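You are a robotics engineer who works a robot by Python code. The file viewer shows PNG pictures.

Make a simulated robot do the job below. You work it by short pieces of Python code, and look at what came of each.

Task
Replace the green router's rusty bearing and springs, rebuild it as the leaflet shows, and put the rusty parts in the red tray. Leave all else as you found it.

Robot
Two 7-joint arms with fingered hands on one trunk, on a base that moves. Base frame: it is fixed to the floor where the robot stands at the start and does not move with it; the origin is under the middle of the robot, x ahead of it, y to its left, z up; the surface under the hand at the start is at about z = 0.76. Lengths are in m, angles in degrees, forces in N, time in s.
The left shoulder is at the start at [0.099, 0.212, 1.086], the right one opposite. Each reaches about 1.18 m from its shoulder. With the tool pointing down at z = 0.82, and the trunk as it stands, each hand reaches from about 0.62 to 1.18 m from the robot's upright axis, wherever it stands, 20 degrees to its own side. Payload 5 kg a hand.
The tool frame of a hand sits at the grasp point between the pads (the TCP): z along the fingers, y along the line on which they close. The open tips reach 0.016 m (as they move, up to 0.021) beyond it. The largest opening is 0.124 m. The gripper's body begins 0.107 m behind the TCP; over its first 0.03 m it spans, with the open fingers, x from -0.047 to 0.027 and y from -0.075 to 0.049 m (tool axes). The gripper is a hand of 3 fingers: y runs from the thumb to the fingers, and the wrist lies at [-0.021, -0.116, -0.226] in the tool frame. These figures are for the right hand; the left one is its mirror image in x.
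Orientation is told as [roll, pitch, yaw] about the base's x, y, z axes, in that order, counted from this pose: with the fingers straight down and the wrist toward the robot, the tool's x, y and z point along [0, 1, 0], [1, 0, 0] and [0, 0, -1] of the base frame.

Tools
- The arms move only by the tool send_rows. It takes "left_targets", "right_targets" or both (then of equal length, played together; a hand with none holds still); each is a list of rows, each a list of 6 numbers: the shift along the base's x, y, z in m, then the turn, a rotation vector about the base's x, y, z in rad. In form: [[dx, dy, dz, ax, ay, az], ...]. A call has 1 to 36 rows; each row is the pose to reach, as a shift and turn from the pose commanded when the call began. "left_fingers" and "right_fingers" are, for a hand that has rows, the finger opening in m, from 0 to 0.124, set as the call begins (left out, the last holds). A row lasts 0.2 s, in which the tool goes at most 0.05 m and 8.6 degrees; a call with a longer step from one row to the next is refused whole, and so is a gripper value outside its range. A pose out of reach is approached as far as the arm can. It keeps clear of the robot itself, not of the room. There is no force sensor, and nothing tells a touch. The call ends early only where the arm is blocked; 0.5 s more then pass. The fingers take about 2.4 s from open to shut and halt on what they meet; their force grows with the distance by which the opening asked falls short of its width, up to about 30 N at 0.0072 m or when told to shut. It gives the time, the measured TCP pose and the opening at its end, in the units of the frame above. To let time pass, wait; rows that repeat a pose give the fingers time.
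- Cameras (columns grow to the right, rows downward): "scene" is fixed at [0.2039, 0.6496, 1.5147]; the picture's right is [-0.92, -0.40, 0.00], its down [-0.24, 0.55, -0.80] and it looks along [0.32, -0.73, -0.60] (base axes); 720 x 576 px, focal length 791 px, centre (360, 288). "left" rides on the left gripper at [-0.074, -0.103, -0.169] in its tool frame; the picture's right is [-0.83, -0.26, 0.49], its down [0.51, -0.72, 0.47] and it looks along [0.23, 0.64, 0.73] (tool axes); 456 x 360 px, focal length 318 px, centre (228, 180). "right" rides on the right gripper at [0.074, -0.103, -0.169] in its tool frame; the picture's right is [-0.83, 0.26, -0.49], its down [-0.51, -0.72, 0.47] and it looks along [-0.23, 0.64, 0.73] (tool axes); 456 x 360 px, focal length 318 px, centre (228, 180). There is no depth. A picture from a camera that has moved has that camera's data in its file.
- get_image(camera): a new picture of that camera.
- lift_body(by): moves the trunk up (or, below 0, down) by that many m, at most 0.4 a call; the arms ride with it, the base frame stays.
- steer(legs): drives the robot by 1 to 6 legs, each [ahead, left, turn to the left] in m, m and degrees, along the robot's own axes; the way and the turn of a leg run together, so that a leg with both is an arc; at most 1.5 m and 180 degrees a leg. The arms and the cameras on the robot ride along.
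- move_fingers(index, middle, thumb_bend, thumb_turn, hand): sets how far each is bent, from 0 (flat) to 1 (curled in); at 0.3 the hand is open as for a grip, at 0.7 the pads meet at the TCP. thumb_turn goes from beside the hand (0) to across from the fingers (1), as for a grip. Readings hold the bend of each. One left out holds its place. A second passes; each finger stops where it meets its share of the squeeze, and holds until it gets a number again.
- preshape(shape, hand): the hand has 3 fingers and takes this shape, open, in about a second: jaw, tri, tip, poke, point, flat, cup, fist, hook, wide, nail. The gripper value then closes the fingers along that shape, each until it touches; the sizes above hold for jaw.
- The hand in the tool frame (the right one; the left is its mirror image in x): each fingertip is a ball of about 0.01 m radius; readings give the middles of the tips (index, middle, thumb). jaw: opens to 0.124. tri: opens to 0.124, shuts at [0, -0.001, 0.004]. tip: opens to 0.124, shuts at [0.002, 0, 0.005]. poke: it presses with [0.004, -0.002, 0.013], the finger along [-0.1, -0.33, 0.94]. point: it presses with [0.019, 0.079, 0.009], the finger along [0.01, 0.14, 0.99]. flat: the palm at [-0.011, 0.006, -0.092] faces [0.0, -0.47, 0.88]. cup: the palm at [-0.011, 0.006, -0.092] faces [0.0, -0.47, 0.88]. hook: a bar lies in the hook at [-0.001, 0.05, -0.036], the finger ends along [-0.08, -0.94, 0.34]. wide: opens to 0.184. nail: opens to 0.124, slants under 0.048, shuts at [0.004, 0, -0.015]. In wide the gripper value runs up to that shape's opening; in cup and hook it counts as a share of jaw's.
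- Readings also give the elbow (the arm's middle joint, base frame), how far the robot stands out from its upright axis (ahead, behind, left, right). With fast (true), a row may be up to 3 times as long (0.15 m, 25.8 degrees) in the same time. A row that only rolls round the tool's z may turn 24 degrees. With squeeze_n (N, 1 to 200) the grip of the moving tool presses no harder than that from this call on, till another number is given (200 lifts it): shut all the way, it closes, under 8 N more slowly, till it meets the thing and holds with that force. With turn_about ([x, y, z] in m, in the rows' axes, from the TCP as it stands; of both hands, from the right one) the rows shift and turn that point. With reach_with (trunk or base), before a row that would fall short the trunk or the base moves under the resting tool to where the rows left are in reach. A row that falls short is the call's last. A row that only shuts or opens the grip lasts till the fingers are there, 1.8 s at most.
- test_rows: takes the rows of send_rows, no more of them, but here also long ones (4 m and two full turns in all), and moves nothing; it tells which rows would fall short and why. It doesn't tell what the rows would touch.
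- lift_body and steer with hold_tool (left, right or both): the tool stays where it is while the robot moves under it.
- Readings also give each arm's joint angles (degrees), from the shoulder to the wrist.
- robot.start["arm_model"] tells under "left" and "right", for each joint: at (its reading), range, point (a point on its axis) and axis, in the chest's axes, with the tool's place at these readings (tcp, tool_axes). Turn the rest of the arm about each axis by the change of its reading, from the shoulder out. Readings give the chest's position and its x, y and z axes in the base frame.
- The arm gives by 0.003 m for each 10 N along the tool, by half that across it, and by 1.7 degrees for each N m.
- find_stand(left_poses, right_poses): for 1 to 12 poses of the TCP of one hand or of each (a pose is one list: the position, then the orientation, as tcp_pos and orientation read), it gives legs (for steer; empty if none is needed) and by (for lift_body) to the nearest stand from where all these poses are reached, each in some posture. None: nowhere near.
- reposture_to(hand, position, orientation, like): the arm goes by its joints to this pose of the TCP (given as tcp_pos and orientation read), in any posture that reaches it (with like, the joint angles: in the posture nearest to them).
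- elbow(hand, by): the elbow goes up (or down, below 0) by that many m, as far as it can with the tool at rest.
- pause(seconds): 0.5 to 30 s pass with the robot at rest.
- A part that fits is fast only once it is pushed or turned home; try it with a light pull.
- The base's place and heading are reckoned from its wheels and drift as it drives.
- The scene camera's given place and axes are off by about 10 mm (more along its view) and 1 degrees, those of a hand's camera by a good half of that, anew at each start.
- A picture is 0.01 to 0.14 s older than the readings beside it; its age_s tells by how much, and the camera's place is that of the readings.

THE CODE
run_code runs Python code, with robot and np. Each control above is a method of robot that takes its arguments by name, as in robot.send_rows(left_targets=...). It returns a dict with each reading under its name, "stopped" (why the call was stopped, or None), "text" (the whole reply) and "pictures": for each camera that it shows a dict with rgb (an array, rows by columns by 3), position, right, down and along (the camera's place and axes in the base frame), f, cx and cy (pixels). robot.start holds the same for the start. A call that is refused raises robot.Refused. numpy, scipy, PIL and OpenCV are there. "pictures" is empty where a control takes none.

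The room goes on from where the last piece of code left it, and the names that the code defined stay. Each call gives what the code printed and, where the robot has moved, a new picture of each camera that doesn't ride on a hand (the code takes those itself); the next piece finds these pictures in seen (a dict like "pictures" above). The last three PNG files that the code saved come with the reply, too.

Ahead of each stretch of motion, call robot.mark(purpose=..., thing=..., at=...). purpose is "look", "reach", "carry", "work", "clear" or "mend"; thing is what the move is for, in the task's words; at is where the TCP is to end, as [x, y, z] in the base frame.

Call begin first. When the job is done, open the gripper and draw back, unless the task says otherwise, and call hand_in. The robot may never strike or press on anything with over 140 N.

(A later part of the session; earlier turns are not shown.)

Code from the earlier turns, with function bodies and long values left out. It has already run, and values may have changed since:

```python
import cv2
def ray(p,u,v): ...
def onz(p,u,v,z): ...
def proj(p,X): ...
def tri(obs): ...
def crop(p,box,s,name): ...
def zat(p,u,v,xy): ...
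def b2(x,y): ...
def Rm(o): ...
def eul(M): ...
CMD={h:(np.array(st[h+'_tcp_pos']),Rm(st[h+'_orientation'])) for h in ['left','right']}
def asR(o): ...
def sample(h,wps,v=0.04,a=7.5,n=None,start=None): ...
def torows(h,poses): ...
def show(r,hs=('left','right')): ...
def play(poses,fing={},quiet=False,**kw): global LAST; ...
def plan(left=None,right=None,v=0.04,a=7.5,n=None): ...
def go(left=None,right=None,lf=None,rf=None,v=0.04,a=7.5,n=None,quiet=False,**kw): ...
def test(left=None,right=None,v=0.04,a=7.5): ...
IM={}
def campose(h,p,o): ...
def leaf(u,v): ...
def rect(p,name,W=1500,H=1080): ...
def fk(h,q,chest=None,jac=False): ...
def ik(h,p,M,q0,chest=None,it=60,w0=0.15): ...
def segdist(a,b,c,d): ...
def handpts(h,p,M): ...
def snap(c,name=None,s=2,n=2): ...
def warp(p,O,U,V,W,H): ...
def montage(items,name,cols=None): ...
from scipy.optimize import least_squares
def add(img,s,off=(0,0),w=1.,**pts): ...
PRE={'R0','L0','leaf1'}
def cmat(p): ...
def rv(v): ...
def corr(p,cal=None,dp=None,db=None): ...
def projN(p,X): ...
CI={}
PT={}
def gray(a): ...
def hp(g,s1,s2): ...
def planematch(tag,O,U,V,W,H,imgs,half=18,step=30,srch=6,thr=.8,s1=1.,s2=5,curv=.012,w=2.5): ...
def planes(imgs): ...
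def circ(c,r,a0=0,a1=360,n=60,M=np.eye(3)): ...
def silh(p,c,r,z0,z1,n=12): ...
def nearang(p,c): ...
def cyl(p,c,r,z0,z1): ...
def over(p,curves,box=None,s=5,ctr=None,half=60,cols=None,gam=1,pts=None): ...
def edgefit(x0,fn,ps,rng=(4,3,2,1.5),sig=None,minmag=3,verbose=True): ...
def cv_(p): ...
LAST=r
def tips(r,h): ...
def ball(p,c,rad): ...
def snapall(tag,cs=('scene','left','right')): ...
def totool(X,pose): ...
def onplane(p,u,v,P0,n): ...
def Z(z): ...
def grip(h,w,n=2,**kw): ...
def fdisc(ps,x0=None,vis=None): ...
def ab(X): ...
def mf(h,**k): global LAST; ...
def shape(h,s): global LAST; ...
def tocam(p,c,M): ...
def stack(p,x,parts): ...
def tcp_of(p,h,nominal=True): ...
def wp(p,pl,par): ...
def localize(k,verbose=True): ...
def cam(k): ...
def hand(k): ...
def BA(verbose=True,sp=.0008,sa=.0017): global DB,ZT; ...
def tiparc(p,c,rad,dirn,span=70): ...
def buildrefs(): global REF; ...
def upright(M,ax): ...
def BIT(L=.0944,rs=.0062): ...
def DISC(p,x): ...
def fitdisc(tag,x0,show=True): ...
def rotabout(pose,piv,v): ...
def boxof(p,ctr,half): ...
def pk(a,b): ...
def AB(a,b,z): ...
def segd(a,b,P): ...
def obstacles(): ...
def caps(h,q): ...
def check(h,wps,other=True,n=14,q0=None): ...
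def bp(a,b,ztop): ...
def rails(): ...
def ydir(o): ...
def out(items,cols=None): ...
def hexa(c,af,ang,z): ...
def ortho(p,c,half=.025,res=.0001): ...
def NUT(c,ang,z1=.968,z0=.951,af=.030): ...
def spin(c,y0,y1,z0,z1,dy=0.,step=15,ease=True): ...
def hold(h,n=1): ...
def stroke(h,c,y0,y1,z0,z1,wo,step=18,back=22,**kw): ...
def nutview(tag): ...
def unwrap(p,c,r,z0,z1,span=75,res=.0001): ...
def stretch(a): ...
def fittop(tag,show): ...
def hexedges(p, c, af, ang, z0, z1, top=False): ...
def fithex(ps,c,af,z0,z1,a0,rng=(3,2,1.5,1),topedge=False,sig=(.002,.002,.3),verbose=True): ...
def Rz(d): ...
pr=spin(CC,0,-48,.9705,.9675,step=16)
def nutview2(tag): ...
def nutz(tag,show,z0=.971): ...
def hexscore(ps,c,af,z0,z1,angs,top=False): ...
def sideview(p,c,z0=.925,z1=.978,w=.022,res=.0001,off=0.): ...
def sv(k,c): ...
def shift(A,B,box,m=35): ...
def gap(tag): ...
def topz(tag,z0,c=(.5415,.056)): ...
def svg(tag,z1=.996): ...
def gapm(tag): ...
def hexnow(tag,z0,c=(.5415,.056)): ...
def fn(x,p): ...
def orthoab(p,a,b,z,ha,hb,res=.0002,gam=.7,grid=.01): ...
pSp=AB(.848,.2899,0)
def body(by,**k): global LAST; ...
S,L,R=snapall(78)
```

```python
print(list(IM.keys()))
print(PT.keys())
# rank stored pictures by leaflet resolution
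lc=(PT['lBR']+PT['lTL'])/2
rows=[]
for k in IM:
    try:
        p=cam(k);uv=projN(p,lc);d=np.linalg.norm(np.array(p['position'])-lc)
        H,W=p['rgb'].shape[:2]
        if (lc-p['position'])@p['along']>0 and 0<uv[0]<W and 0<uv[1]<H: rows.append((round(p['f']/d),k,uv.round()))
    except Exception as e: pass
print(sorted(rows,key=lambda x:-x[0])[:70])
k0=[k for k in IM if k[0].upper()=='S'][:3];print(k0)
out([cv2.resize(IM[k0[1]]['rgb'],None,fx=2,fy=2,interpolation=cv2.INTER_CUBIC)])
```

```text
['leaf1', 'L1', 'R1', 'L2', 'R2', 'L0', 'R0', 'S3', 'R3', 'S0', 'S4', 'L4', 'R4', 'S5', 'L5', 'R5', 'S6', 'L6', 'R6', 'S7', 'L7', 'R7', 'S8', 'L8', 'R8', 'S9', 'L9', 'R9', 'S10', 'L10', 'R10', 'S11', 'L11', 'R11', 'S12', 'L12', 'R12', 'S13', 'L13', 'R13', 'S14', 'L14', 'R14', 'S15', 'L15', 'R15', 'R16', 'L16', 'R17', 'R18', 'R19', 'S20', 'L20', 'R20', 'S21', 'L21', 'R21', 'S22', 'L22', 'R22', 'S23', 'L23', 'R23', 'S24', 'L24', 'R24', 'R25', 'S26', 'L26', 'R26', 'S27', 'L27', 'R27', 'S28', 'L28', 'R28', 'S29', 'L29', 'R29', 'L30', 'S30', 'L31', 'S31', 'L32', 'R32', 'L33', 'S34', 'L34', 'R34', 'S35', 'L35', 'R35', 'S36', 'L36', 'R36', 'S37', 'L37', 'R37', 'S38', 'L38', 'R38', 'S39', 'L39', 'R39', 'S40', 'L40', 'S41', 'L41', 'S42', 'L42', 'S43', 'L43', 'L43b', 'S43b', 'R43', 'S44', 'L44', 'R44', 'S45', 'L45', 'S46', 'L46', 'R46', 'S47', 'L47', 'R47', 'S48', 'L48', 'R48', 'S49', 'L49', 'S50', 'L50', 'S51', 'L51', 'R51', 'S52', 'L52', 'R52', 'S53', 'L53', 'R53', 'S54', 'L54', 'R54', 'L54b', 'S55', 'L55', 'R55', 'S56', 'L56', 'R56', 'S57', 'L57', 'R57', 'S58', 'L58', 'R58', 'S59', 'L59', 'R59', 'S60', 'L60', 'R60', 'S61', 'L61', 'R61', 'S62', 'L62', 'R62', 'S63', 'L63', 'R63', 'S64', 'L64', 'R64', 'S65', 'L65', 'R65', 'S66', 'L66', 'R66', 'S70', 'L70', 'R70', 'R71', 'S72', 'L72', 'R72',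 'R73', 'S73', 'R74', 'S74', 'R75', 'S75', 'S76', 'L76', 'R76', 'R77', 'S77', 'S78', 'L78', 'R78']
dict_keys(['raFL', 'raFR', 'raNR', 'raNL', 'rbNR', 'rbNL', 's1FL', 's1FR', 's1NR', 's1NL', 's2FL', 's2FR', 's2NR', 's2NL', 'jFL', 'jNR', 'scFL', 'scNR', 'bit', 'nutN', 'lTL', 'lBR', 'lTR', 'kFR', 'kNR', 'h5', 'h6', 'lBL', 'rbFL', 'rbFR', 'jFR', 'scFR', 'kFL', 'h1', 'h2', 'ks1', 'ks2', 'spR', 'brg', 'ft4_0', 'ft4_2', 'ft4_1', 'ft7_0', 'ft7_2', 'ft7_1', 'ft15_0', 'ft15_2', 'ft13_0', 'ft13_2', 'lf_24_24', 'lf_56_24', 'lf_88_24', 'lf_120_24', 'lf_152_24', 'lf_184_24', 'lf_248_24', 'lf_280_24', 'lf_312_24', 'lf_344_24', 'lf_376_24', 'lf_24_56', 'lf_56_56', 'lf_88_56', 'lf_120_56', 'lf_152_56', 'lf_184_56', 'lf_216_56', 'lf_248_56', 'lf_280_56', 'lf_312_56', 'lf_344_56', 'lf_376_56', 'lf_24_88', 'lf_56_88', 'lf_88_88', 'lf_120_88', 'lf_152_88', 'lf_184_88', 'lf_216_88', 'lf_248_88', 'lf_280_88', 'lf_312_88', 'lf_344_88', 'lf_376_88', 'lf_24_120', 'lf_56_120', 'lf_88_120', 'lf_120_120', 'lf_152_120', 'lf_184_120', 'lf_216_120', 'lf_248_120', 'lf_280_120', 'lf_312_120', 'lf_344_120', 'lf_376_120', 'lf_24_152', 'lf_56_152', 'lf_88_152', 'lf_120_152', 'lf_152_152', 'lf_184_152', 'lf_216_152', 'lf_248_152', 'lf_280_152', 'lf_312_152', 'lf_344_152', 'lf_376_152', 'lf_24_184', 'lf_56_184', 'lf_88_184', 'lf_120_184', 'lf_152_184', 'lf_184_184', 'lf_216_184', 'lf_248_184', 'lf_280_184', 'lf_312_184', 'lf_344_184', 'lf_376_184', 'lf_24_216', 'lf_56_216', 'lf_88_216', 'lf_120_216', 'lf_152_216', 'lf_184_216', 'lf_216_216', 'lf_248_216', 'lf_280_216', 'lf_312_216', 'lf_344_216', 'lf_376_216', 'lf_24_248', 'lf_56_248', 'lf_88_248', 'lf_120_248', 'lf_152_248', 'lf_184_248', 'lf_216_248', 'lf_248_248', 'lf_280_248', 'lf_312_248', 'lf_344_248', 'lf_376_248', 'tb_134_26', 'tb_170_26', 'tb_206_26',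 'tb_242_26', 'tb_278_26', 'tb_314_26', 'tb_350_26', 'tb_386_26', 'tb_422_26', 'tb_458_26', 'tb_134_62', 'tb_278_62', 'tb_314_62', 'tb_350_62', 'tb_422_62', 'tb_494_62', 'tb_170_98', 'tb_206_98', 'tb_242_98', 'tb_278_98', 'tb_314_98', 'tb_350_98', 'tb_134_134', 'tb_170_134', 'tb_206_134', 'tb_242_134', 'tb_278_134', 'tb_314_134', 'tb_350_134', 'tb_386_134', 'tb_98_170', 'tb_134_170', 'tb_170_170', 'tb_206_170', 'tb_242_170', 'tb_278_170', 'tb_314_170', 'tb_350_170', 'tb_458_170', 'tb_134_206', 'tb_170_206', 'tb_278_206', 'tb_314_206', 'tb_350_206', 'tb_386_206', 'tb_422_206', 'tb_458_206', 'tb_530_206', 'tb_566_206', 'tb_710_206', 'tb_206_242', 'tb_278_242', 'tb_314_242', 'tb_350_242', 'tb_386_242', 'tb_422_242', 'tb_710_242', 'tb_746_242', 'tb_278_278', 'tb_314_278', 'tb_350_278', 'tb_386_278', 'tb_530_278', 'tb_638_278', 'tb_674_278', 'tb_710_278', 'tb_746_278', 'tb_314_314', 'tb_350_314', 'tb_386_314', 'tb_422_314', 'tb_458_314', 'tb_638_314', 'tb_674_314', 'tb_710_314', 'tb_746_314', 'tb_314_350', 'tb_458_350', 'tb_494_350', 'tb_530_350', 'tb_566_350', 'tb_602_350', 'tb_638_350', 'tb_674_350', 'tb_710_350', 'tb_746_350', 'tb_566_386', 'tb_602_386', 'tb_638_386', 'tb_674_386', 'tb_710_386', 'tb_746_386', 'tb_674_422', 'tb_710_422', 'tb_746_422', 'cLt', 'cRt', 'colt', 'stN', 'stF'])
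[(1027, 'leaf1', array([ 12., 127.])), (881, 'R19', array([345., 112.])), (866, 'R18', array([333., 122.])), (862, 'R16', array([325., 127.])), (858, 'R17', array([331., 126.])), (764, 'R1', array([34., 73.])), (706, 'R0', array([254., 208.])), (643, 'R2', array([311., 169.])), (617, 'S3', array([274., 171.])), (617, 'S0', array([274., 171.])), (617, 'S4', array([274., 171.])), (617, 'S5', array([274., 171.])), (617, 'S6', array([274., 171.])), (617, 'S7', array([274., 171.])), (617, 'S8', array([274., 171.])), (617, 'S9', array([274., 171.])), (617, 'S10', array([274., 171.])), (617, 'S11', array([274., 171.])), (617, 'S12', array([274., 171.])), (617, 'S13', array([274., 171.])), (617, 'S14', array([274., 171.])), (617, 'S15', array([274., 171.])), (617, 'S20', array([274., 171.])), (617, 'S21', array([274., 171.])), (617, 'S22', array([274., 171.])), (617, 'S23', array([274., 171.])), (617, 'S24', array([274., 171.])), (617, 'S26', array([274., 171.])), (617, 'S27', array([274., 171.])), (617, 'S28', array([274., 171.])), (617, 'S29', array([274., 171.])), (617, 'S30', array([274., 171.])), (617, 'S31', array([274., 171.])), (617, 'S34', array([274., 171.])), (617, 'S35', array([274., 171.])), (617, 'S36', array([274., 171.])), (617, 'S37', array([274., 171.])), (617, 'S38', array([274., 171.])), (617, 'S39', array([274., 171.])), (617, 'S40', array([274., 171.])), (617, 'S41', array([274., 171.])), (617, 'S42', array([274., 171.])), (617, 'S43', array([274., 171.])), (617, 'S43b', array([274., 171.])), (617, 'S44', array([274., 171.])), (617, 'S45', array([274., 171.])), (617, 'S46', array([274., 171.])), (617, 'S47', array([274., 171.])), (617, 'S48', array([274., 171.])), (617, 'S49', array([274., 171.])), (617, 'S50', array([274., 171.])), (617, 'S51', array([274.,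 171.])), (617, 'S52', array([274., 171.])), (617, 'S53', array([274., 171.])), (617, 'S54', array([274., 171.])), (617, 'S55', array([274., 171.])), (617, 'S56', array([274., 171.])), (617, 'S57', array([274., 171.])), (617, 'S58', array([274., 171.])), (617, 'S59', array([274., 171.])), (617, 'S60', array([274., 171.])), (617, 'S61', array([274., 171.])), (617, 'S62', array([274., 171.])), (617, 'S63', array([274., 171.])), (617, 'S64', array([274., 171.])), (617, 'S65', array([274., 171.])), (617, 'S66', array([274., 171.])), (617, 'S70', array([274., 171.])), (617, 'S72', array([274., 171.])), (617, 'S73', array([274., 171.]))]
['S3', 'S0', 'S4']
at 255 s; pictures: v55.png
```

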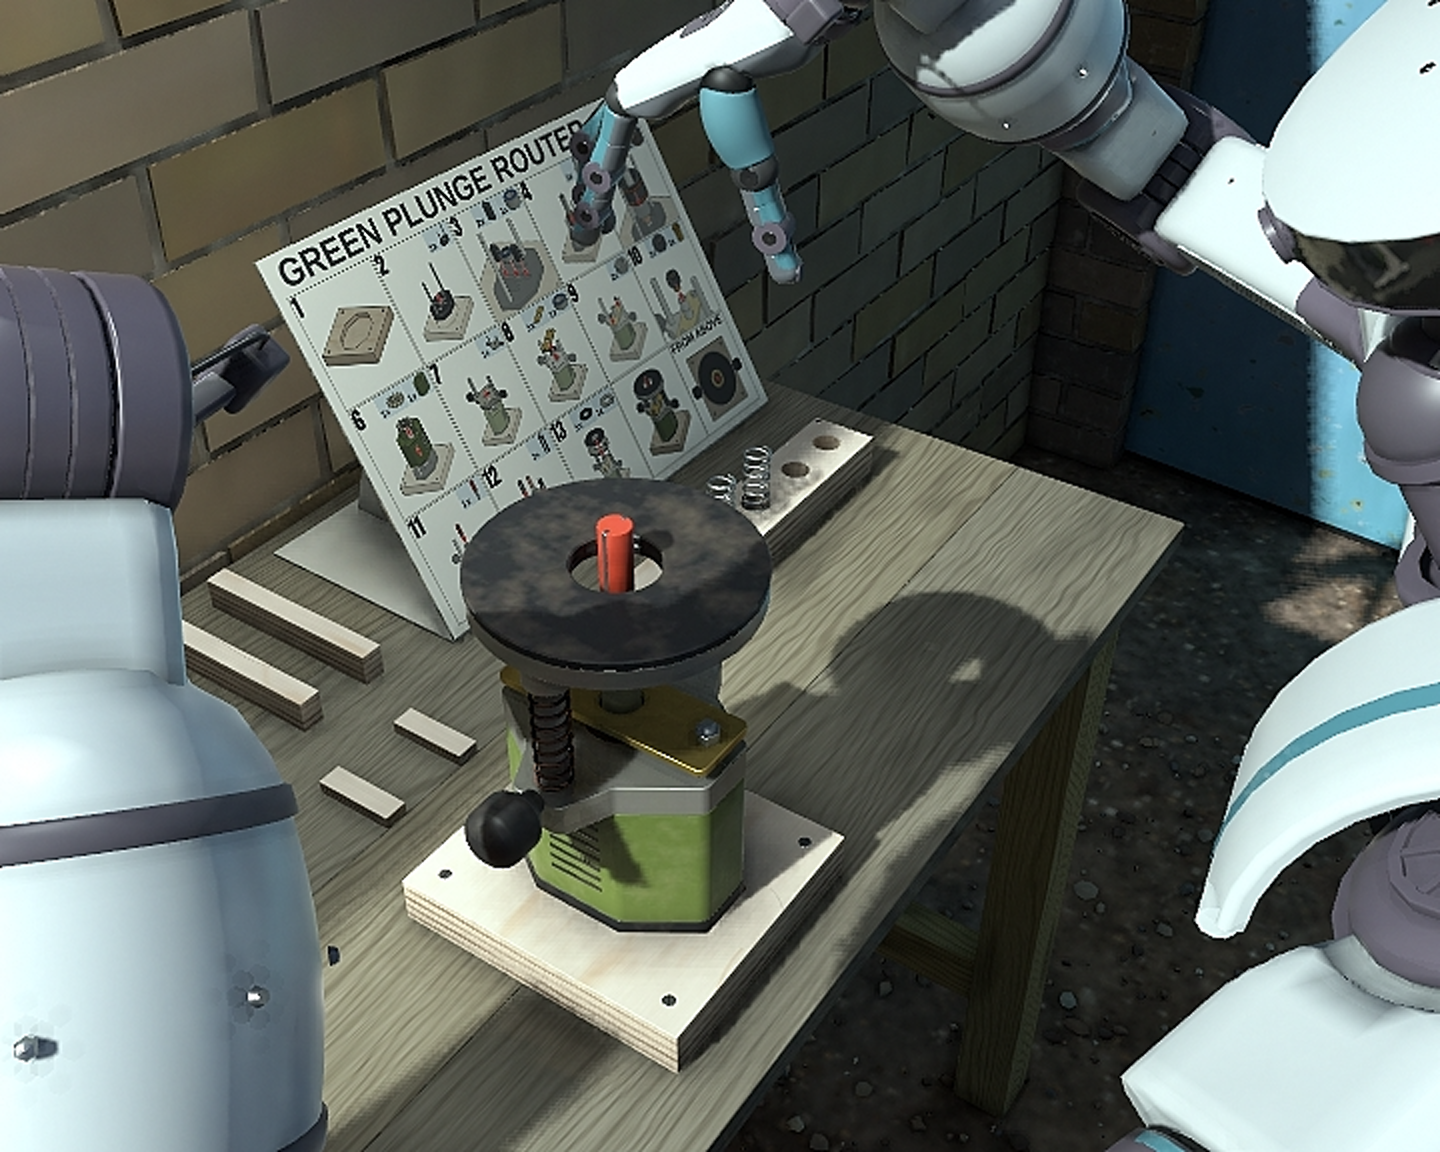

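```python
def leafwarp(k,W=1400):
    p=cam(k);U=(PT['lBR']-PT['lBL']);V=(PT['lBL']-PT['lTL']);H=int(W*np.linalg.norm(V)/np.linalg.norm(U))
    return warp(p,PT['lTL'],U/W,V/H,W,H)[0]
out([leafwarp('R18',1300)])
out([IM[k]['rgb'] for k in ['S72','S73','S76','S77']],2)
rows=[]
for k in IM:
    try:
        p=cam(k);uv=projN(p,pSp+Z(.76-pSp[2]));d=np.linalg.norm(np.array(p['position'])-pSp-Z(.76-pSp[2]))
        H,W=p['rgb'].shape[:2]
        if (pSp-p['position'])@p['along']>0 and 0<uv[0]<W and 0<uv[1]<H and k[0]!='S': rows.append((round(p['f']/d),k,uv.round()))
    except Exception as e: pass
print(sorted(rows,key=lambda x:-x[0])[:20])
```

```text
[(1240, 'L76', array([247., 253.])), (1240, 'L78', array([247., 253.])), (1161, 'R25', array([ 38., 115.])), (1088, 'R24', array([ 33., 138.])), (866, 'R26', array([ 44., 170.])), (597, 'L47', array([11., 77.])), (597, 'L55', array([14., 73.])), (597, 'L56', array([14., 74.])), (596, 'L54', array([10., 75.])), (596, 'L54b', array([10., 75.])), (596, 'L57', array([12., 73.])), (596, 'L58', array([12., 73.])), (596, 'L59', array([11., 74.])), (595, 'L48', array([10., 77.])), (595, 'L51', array([11., 77.])), (595, 'L53', array([10., 77.])), (595, 'L60', array([11., 75.])), (595, 'L61', array([11., 75.])), (595, 'L64', array([10., 74.])), (595, 'L65', array([10., 74.]))]
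at 255 s; pictures: v56.png, v57.png
```

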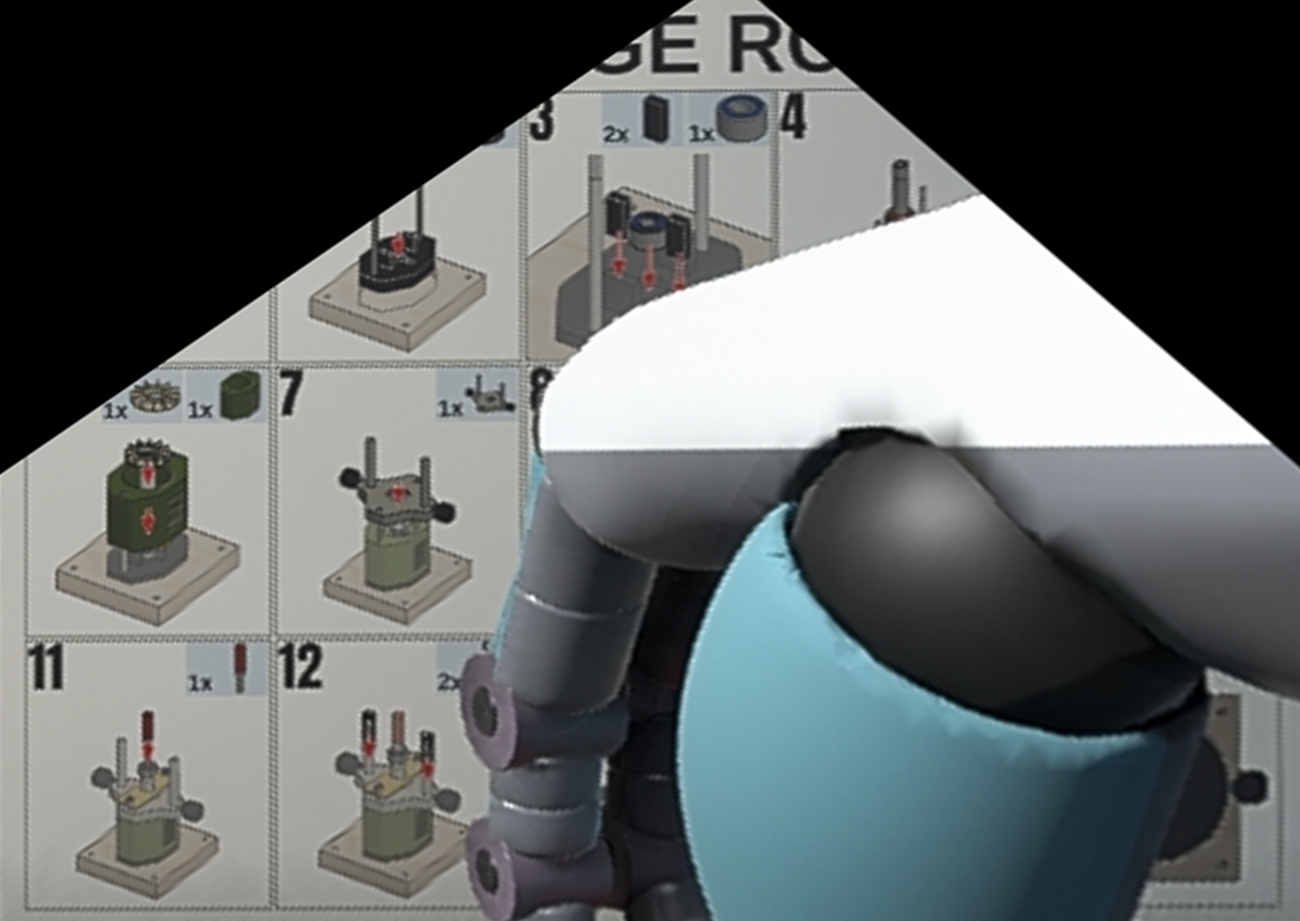

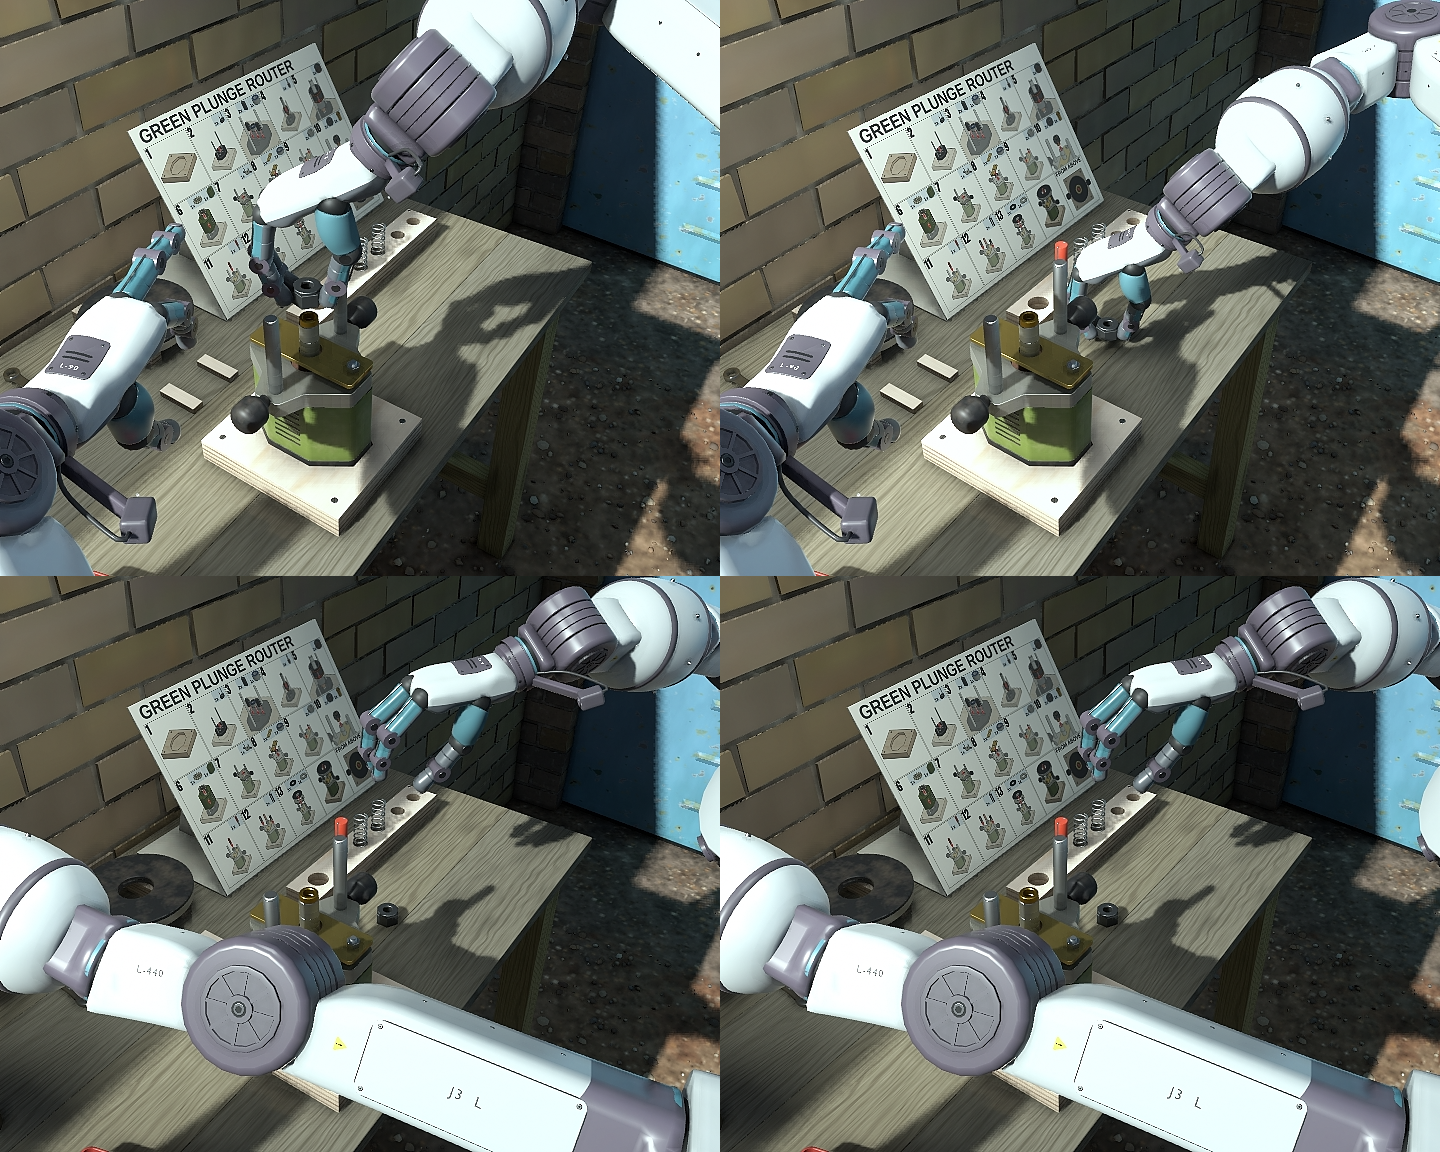

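```python
def leafcell(k,u0,u1,v0,v1,W=700):
    p=cam(k);U=(PT['lBR']-PT['lBL']);V=(PT['lBL']-PT['lTL']);H=int(W*np.linalg.norm(V)*(v1-v0)/np.linalg.norm(U)/(u1-u0))
    return warp(p,PT['lTL']+u0*U+v0*V,U*(u1-u0)/W,V*(v1-v0)/H,W,H)[0]
out([leafcell(k,.39,1,.38,.71) for k in ['S78','leaf1','R1','R2','R0','L0','L1','L2']],2)
c=np.r_[pSp[:2],.763]
out([over(cam(k),[],ctr=c,half=(90,70),s=4,gam=.7) for k in ['L78','R25','R24','R26']],2)
```

```text
at 255 s; pictures: v58.png, v59.png
```

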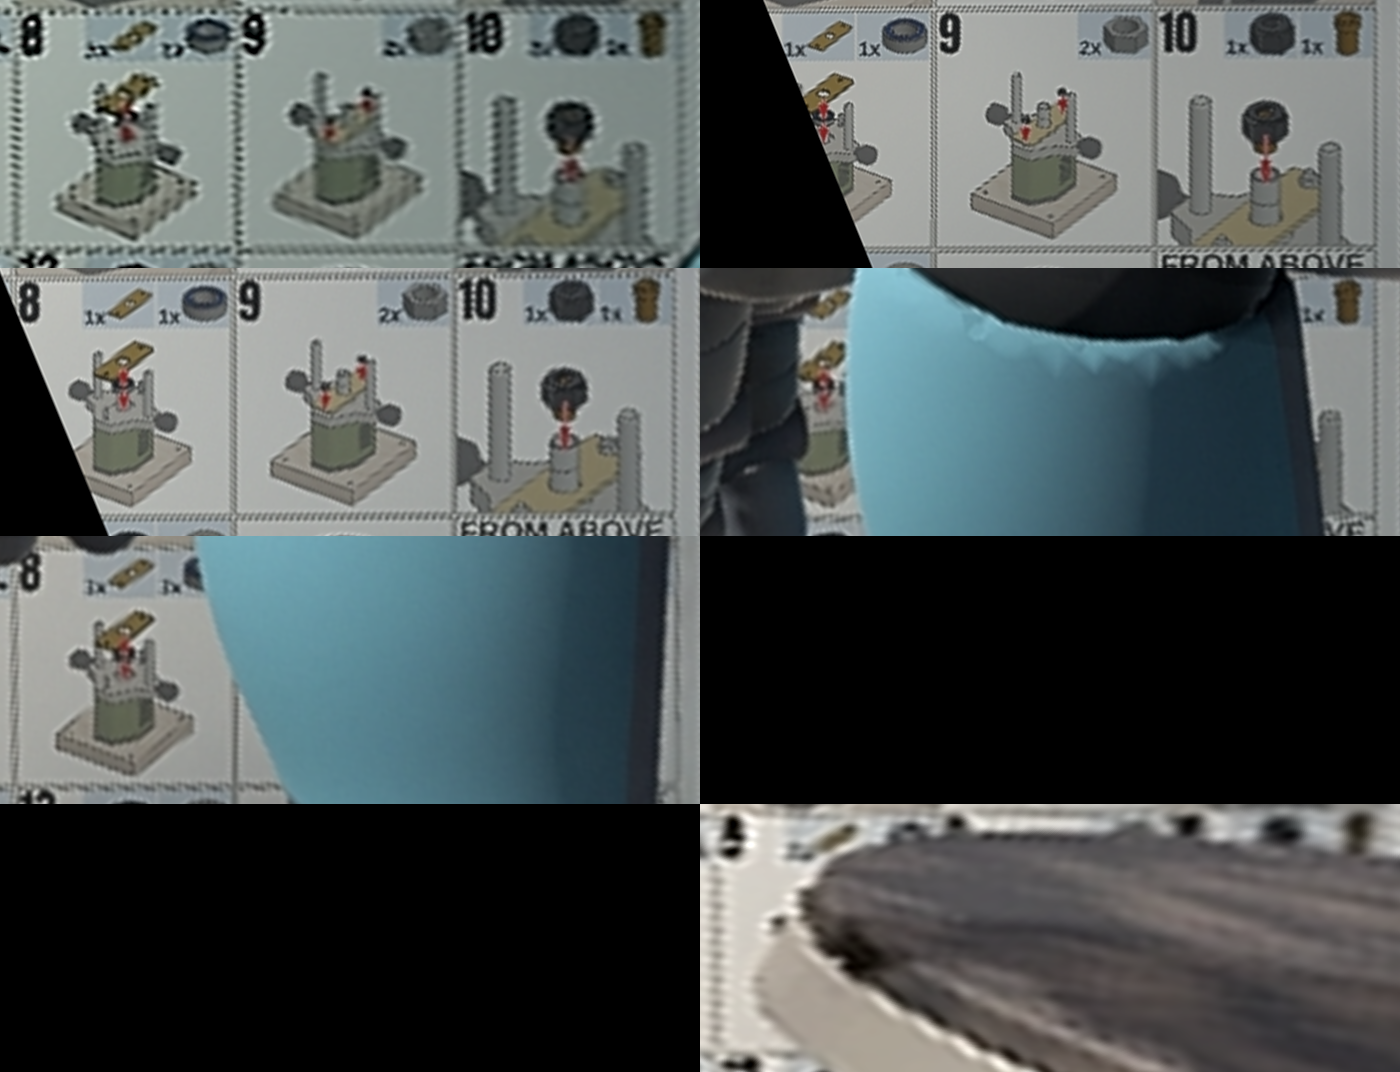

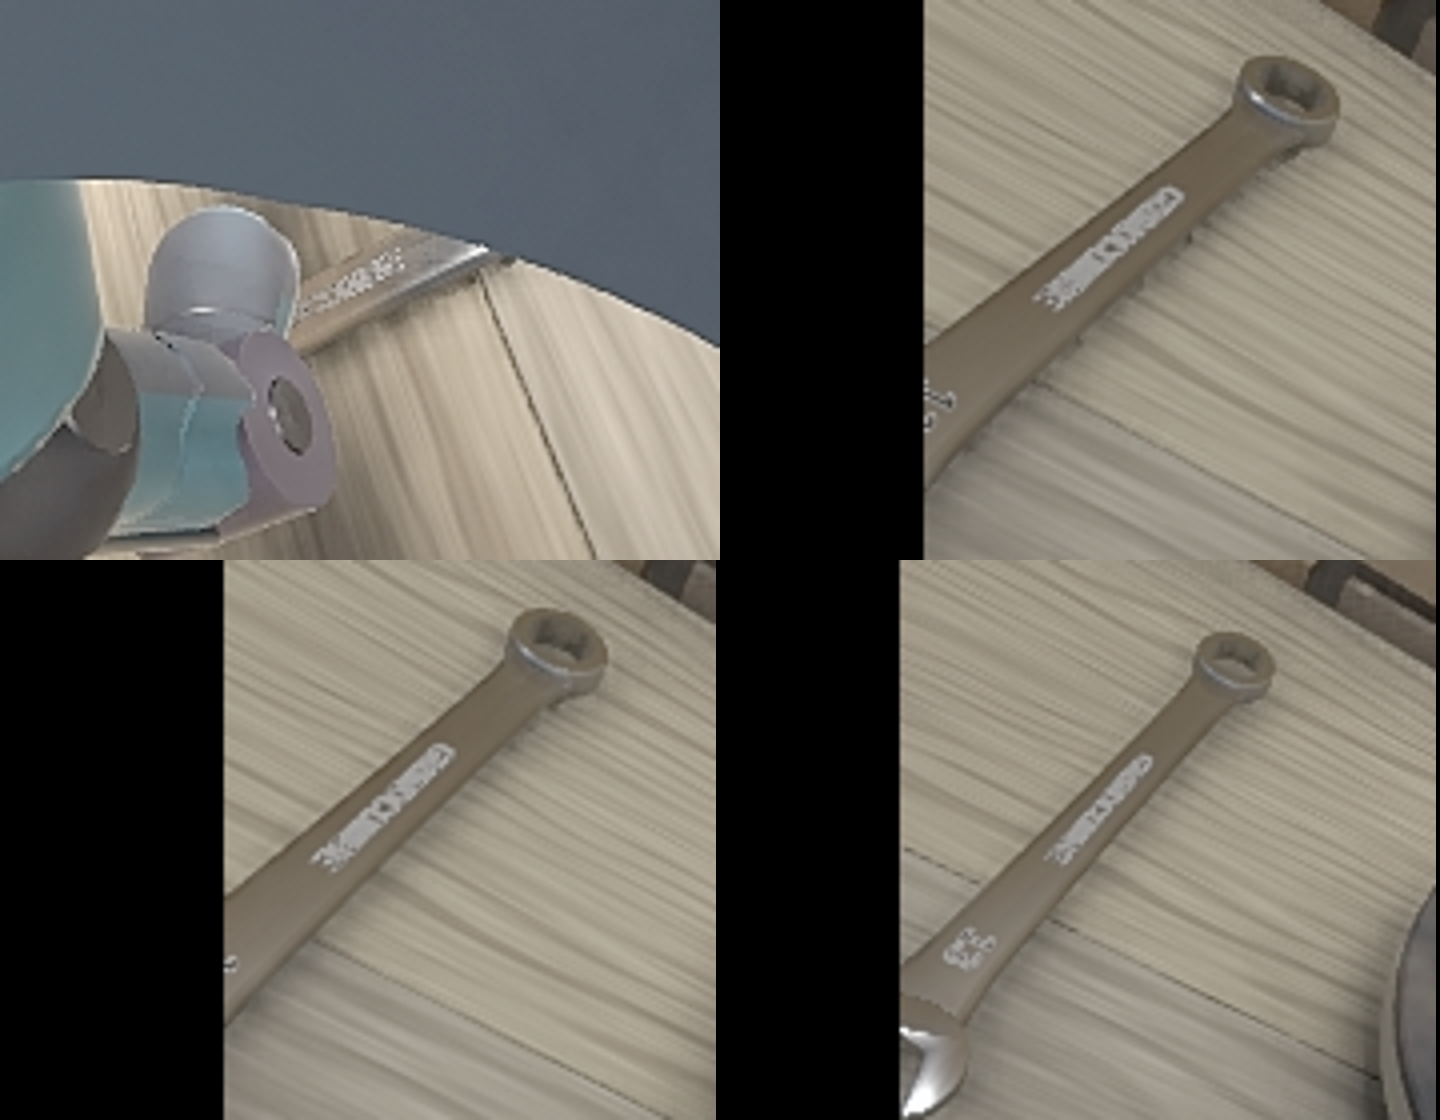

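```python
for nm in['stN','stF']:
    c=PT[nm];rows=[]
    for k in IM:
        try:
            p=cam(k);uv=projN(p,c);d=np.linalg.norm(np.array(p['position'])-c)
            H,W=p['rgb'].shape[:2]
            if (c-p['position'])@p['along']>0 and 10<uv[0]<W-10 and 10<uv[1]<H-10 and k[0] in'LR' and int(''.join(x for x in k if x.isdigit()))>=27: rows.append((round(p['f']/d),k))
        except Exception as e: pass
    print(nm,c,sorted(rows,key=lambda x:-x[0])[:60])
```

```text
stN [0.4813 0.0634 0.9299] [(1644, 'L59'), (1644, 'L64'), (1643, 'L65'), (1643, 'L66'), (1642, 'L58'), (1642, 'L61'), (1641, 'L57'), (1639, 'L56'), (1638, 'L55'), (1632, 'L54'), (1632, 'L54b'), (1630, 'L60'), (1629, 'L63'), (1628, 'L47'), (1628, 'L53'), (1624, 'L62'), (1623, 'L50'), (1621, 'L52'), (1620, 'L51'), (1617, 'L48'), (1614, 'L49'), (1473, 'R56'), (1468, 'R65'), (1464, 'R57'), (1460, 'R58'), (1460, 'R59'), (1453, 'R37'), (1451, 'R60'), (1446, 'R61'), (1441, 'R43'), (1439, 'R52'), (1438, 'R63'), (1437, 'R38'), (1436, 'R51'), (1435, 'R66'), (1433, 'R62'), (1431, 'R71'), (1429, 'R39'), (1428, 'R64'), (1420, 'R53'), (1415, 'L28'), (1415, 'R70'), (1408, 'R46'), (1408, 'R48'), (1406, 'R47'), (1384, 'R54'), (1378, 'R55'), (1330, 'R36'), (1313, 'R44'), (1259, 'L27'), (1256, 'R72'), (1202, 'R35'), (958, 'L29'), (907, 'R76'), (907, 'R77'), (907, 'R78'), (889, 'R27'), (889, 'R29'), (889, 'R32'), (889, 'R34')]
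stF [0.5961 0.0464 0.9299] [(1255, 'L54'), (1255, 'L54b'), (1255, 'L56'), (1255, 'L59'), (1254, 'L47'), (1254, 'L55'), (1253, 'L57'), (1253, 'L58'), (1253, 'L61'), (1253, 'L64'), (1253, 'L65'), (1253, 'L66'), (1251, 'L53'), (1248, 'L50'), (1247, 'L48'), (1247, 'L51'), (1247, 'L52'), (1247, 'L60'), (1245, 'L63'), (1243, 'L62'), (1241, 'L49'), (1200, 'R36'), (1189, 'R44'), (1164, 'R54'), (1158, 'R55'), (1154, 'R65'), (1153, 'R56'), (1148, 'R59'), (1147, 'R57'), (1147, 'R58'), (1146, 'R60'), (1145, 'R61'), (1142, 'R63'), (1137, 'R62'), (1136, 'R66'), (1136, 'R71'), (1135, 'R70'), (1134, 'R46'), (1133, 'R47'), (1131, 'R43'), (1131, 'R48'), (1131, 'R64'), (1130, 'R37'), (1130, 'R51'), (1130, 'R52'), (1123, 'R53'), (1122, 'R38'), (1117, 'R39'), (1109, 'L28'), (1106, 'R35'), (1041, 'R72'), (1028, 'L27'), (1011, 'L32'), (844, 'L29'), (816, 'L33'), (788, 'L39'), (788, 'R76'), (788, 'R77'), (788, 'R78'), (787, 'L37')]
at 255 s; pictures: none, as the robot has not moved
```

```python
ks=['L59','L66','L47','R56','R65','R71','R72','R70','L28','R78','S78','S73']
def nutcv(c,ang=-8.5+30,z0=.9205,z1=.927,zs=.930):
    return [hexa(c,.013,ang,z0),hexa(c,.013,ang,z1),circ(np.r_[c[:2],zs],.004)]
out([over(cam(k),[],ctr=PT['stN']-Z(.004),half=22,s=8,gam=.7) for k in ks],4)
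out([over(cam(k),[],ctr=PT['stF']-Z(.004),half=22,s=8,gam=.7) for k in ['L59','L66','L47','R36','R44','R54','R72','R71','L28','R78','S78','S73']],4)
```

```text
at 255 s; pictures: v60.png, v61.png
```

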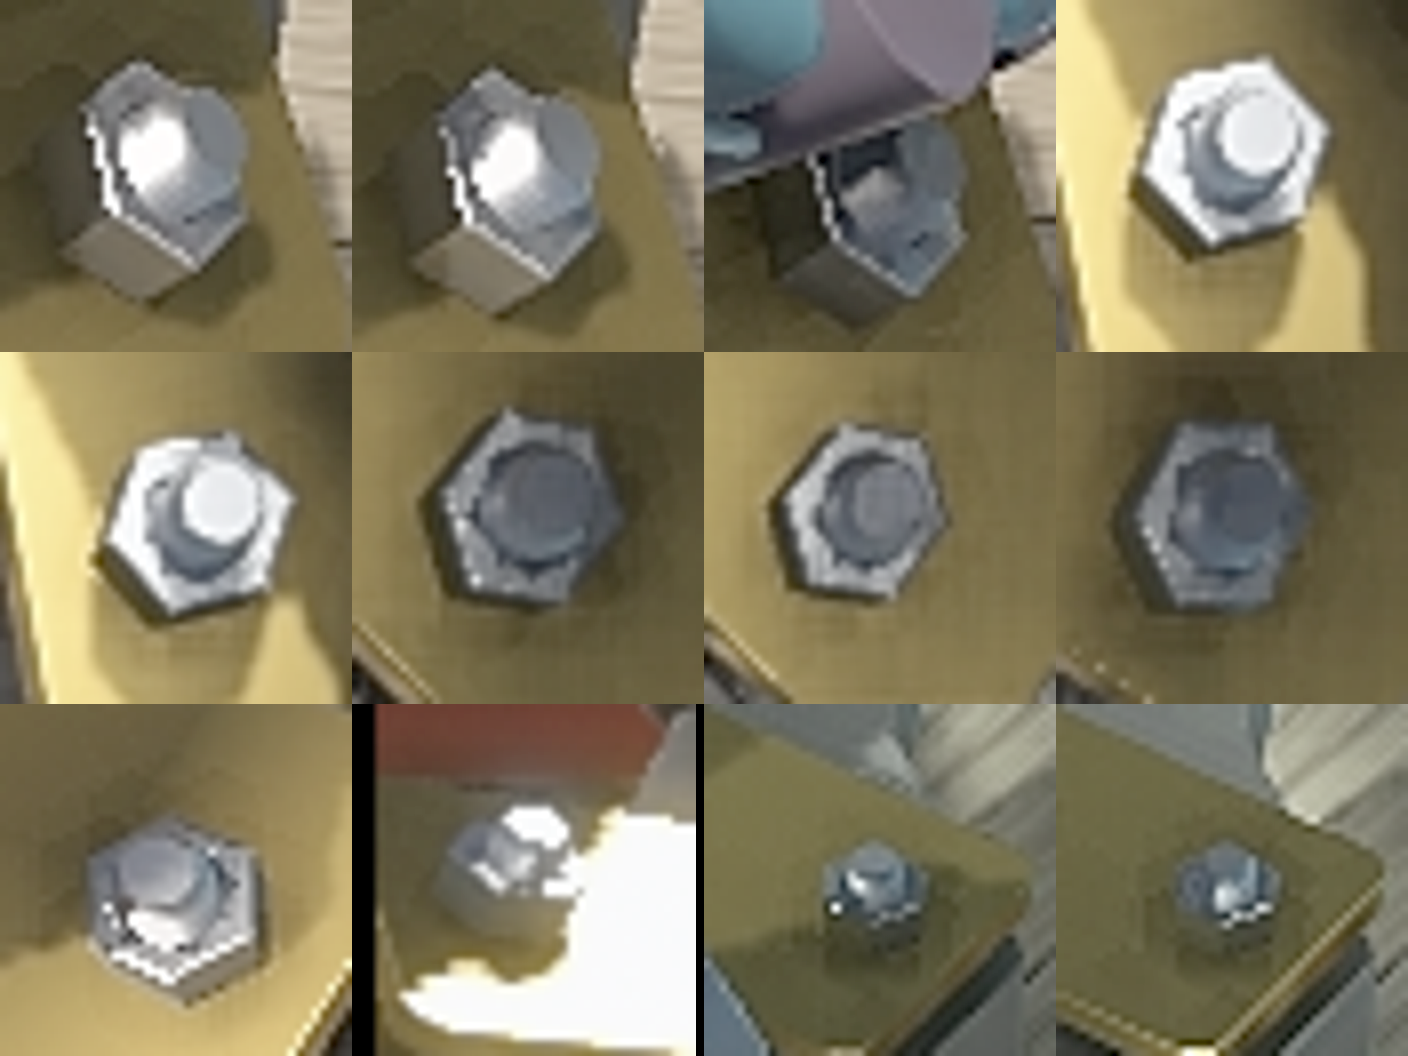

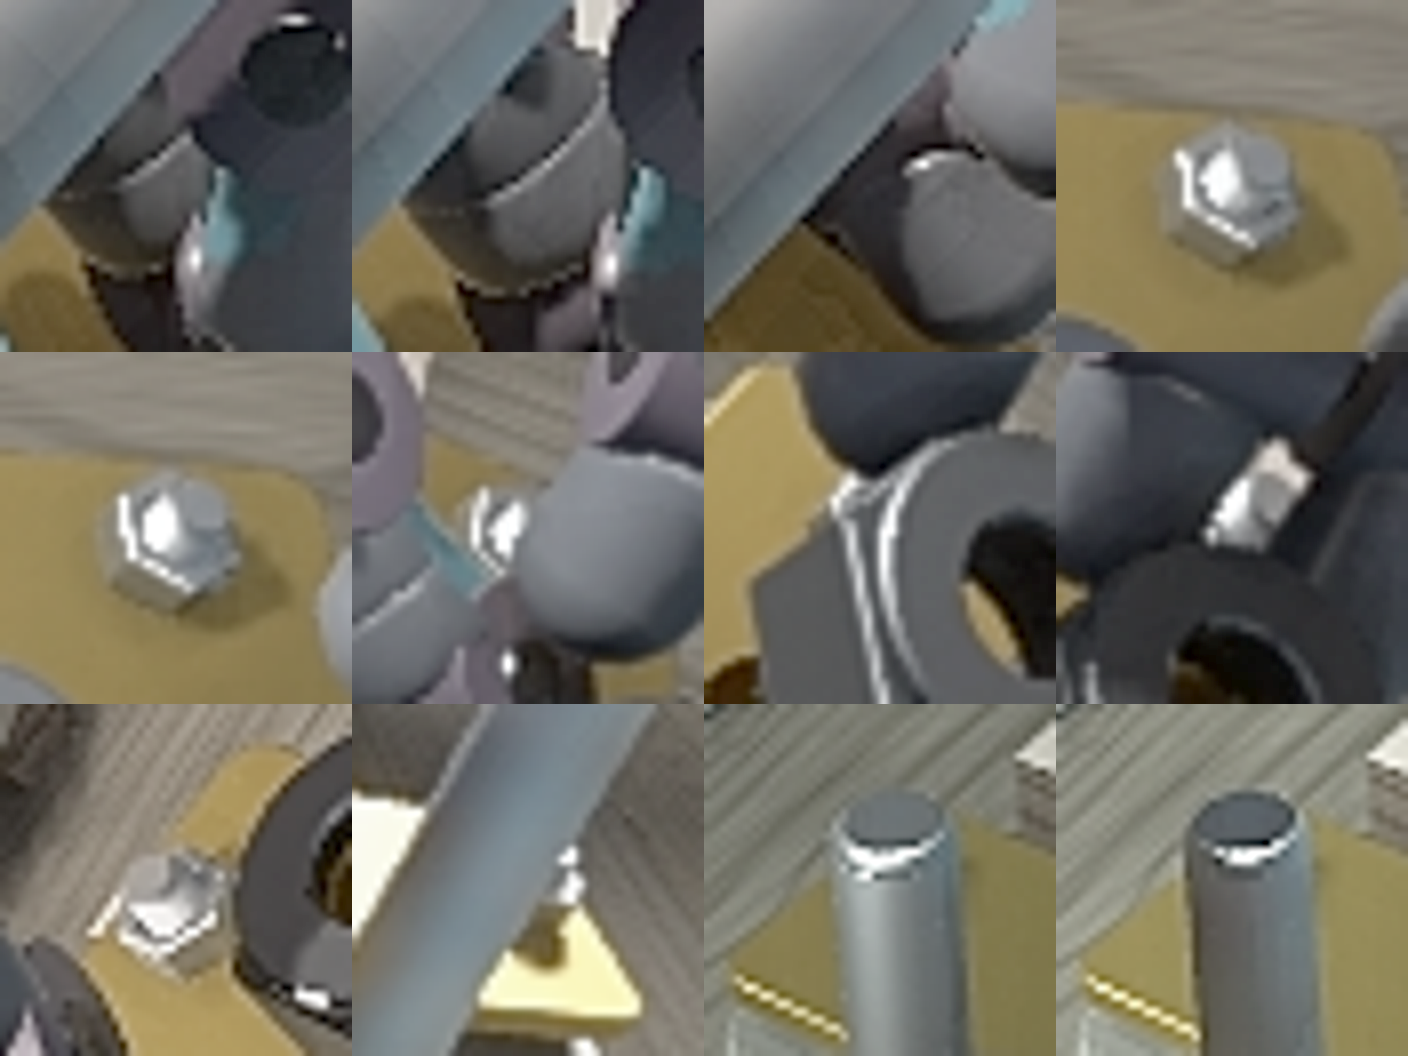

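```python
def pan(k,x,y,col,row,c=PT['stN']-Z(.004),half=22,s=8):
    u,v=projN(cam(k),c);return np.array([int(u-half)+(x-col*2*half*s)/s,int(v-half)+(y-row*2*half*s)/s])
picks={'L66':(1,0,dict(top=[(490,68),(432,115),(460,222),(548,280),(598,222)],bot=[(410,265),(497,315)],st=(565,142))),
 'R71':(1,1,dict(top=[(510,410),(440,500),(472,595),(567,600),(625,520),(596,425)],bot=[(420,502)],st=(550,500))),
 'R65':(0,1,dict(top=[(235,432),(295,495),(268,590),(172,608),(105,540)],bot=[(97,560)],st=(220,497))),
 'R72':(2,1,dict(top=[(843,425),(788,510),(815,592),(897,597),(947,520),(920,432)],bot=[(768,512)],st=(885,497))),
 'S73':(3,2,dict(top=[(1176,900),(1228,924),(1278,905)],bot=[],st=(1233,868))),
 'S78':(2,2,dict(top=[(824,900),(876,924),(926,905)],bot=[],st=(878,868)))}
picksR=picks
for k in['L66','R71','R65','R72']: localize(k)
```

```text
L66 69 dp [0.1 0.  0.7] [0.09 0.06 0.01] sd [0.41 0.25 0.37]
R71 55 dp [-1.   0.7  0.3] [0.12 0.05 0.03] sd [0.24 0.46 0.35]
R65 10 dp [-0.7  0.8  0.1] [0.16 0.02 0.08] sd [0.65 0.67 0.63]
R72 59 dp [0.4 0.2 0.3] [ 0.03 -0.11 -0.  ] sd [0.24 0.43 0.35]
at 255 s; pictures: none, as the robot has not moved
```

```python
# picks were made with the pre-localize boxes: rebuild the boxes from the uncorrected cameras
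def pan0(k,x,y,col,row,c=PT['stN']-Z(.004),half=22,s=8):
    p=CI[k] if k in CI else corr(IM[k],db=DB if k in PRE else None)
    u,v=projN(p,c);return np.array([int(u-half)+(x-col*2*half*s)/s,int(v-half)+(y-row*2*half*s)/s])
def nutpts(x):
    cx,cy,zt,ang,af,h,hs=x
    return hexa([cx,cy],af,np.degrees(ang),zt)[:6],hexa([cx,cy],af,np.degrees(ang),zt-h)[:6],np.array([cx,cy,zt+hs])
ks=list(picks)
def res(x,offs=True):
    T,B,St=nutpts(x[:7]);e=[]
    for i,k in enumerate(ks):
        col,row,d=picks[k];p=cam(k);o=x[7+2*i:9+2*i]
        for P,l in((T,d['top']),(B,d['bot']),([St],[d['st']])):
            uv=projN(p,np.array(P))+o
            for q in l:
                dd=uv-pan0(k,*q,col,row);e+=list(dd[np.argmin(np.linalg.norm(dd,axis=1))]/.4)
        e+=list(o/1.0)
    return np.array(e)
best=None
for a0 in range(0,60,10):
    s=least_squares(res,np.r_[.4813,.0634,.926,np.radians(a0),.013,.0065,.004,np.zeros(2*len(ks))],x_scale=[1e-3]*3+[.1]+[1e-3]*3+[1]*2*len(ks))
    if best is None or s.cost<best.cost: best=s
print(best.cost,best.x[:7].round(4),np.degrees(best.x[3]),best.x[7:].round(1))
x=best.x;T,B,St=nutpts(x[:7])
cv=[np.r_[T,T[:1]],np.r_[B,B[:1]],circ(St,.003)]
out([over(cam(k),cv,ctr=PT['stN']-Z(.004),half=22,s=8,gam=.7) for k in ks+['R78','L28']],4)
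```

```text
47.93263956764653 [0.482  0.0651 0.9267 0.3911 0.0131 0.0059 0.0045] 22.411025135159615 [ 0.2 -0.5  0.3  0.4  0.9  0.6 -0.9 -0.9  0.8  0.   0.7  0. ]
at 255 s; pictures: v62.png
```

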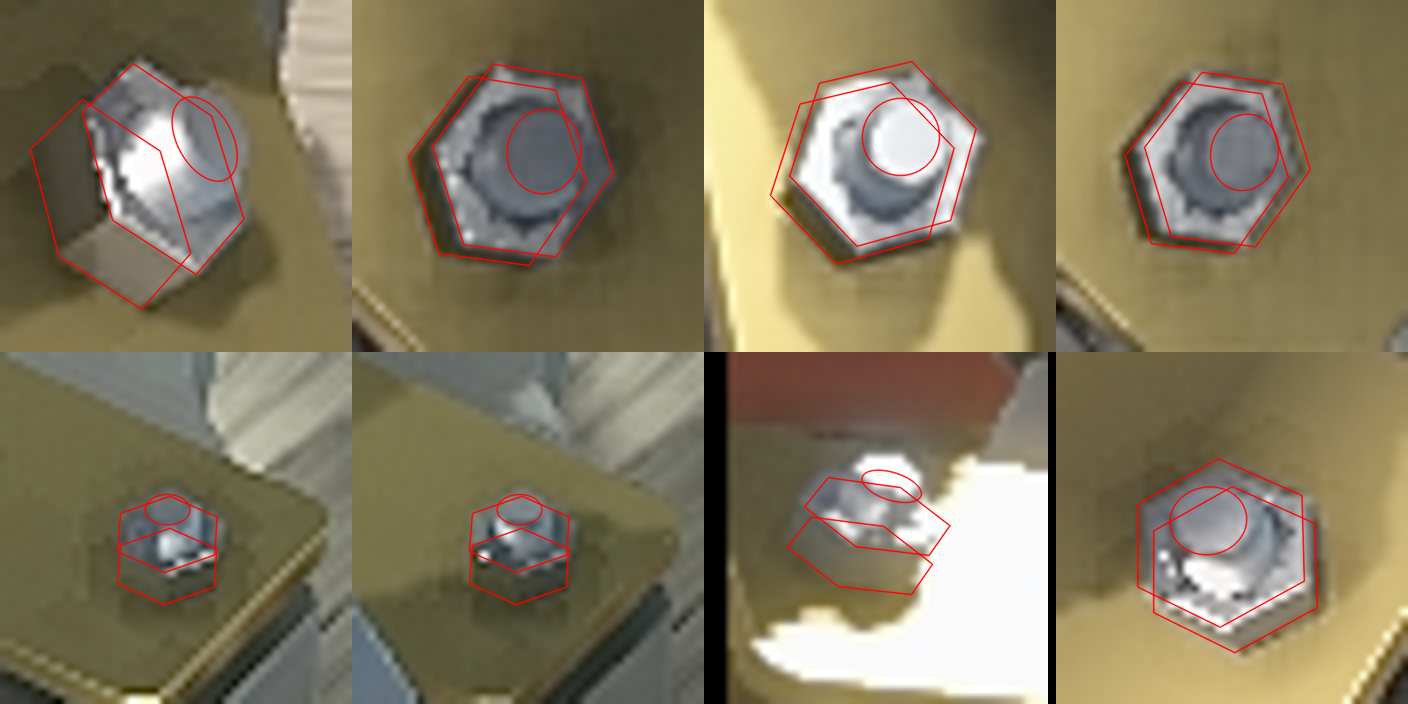

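```python
CMD['left']=(np.array(LAST['left_tcp_pos']),Rm([0,0,-99.6]))
print(LAST['left_fingertips'],LAST['left_bend'],LAST['right_fingertips'],LAST['right_bend'])
p0,M0=np.array(LAST['left_tcp_pos']),Rm(LAST['left_orientation'])
def toolview(p,p0,M0,x=0,res=.0003,y0=-.1,y1=.1,z0=-.16,z1=.02):
    im=warp(p,p0+M0@[x,y0,z0],M0[:,1]*res,M0[:,2]*res,int((y1-y0)/res),int((z1-z0)/res))[0];im=(255*(im/255.)**.7).astype('u1')
    for y in np.arange(y0,y1,.02):
        u=int((y-y0)/res);cv2.line(im,(u,0),(u,im.shape[0]),(255,255,0),1);cv2.putText(im,'%.2f'%y,(u+2,12),0,.4,(255,255,0))
    for z in np.arange(z0,z1,.02):
        u=int((z-z0)/res);cv2.line(im,(0,u),(im.shape[1],u),(255,255,0),1);cv2.putText(im,'%.2f'%z,(2,u+12),0,.4,(255,255,0))
    return im
pr,Mr=np.array(LAST['right_tcp_pos']),Rm(LAST['right_orientation'])
out([toolview(cam('R78'),p0,M0),toolview(cam('S78'),pr,Mr)],2)
out([over(cam('R78'),[],ctr=p0+Z(.04),half=50,s=8,gam=.7),over(cam('L78'),[],box=(60,200,330,360),s=3)],2)
```

```text
Traceback (most recent call last):
  File "code100", line 2, in <module>
    CMD['left']=(np.array(LAST['left_tcp_pos']),Rm([0,0,-99.6]))
                                                ~~^^^^^^^^^^^^^
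  File "code3", line 11, in Rm
    def Rm(o): return R.from_euler('xyz',o,degrees=True).as_matrix()@R0
                      ^^^^^^^^^^^^
AttributeError: 'dict' object has no attribute 'from_euler'
at 255 s; pictures: none, as the robot has not moved
```

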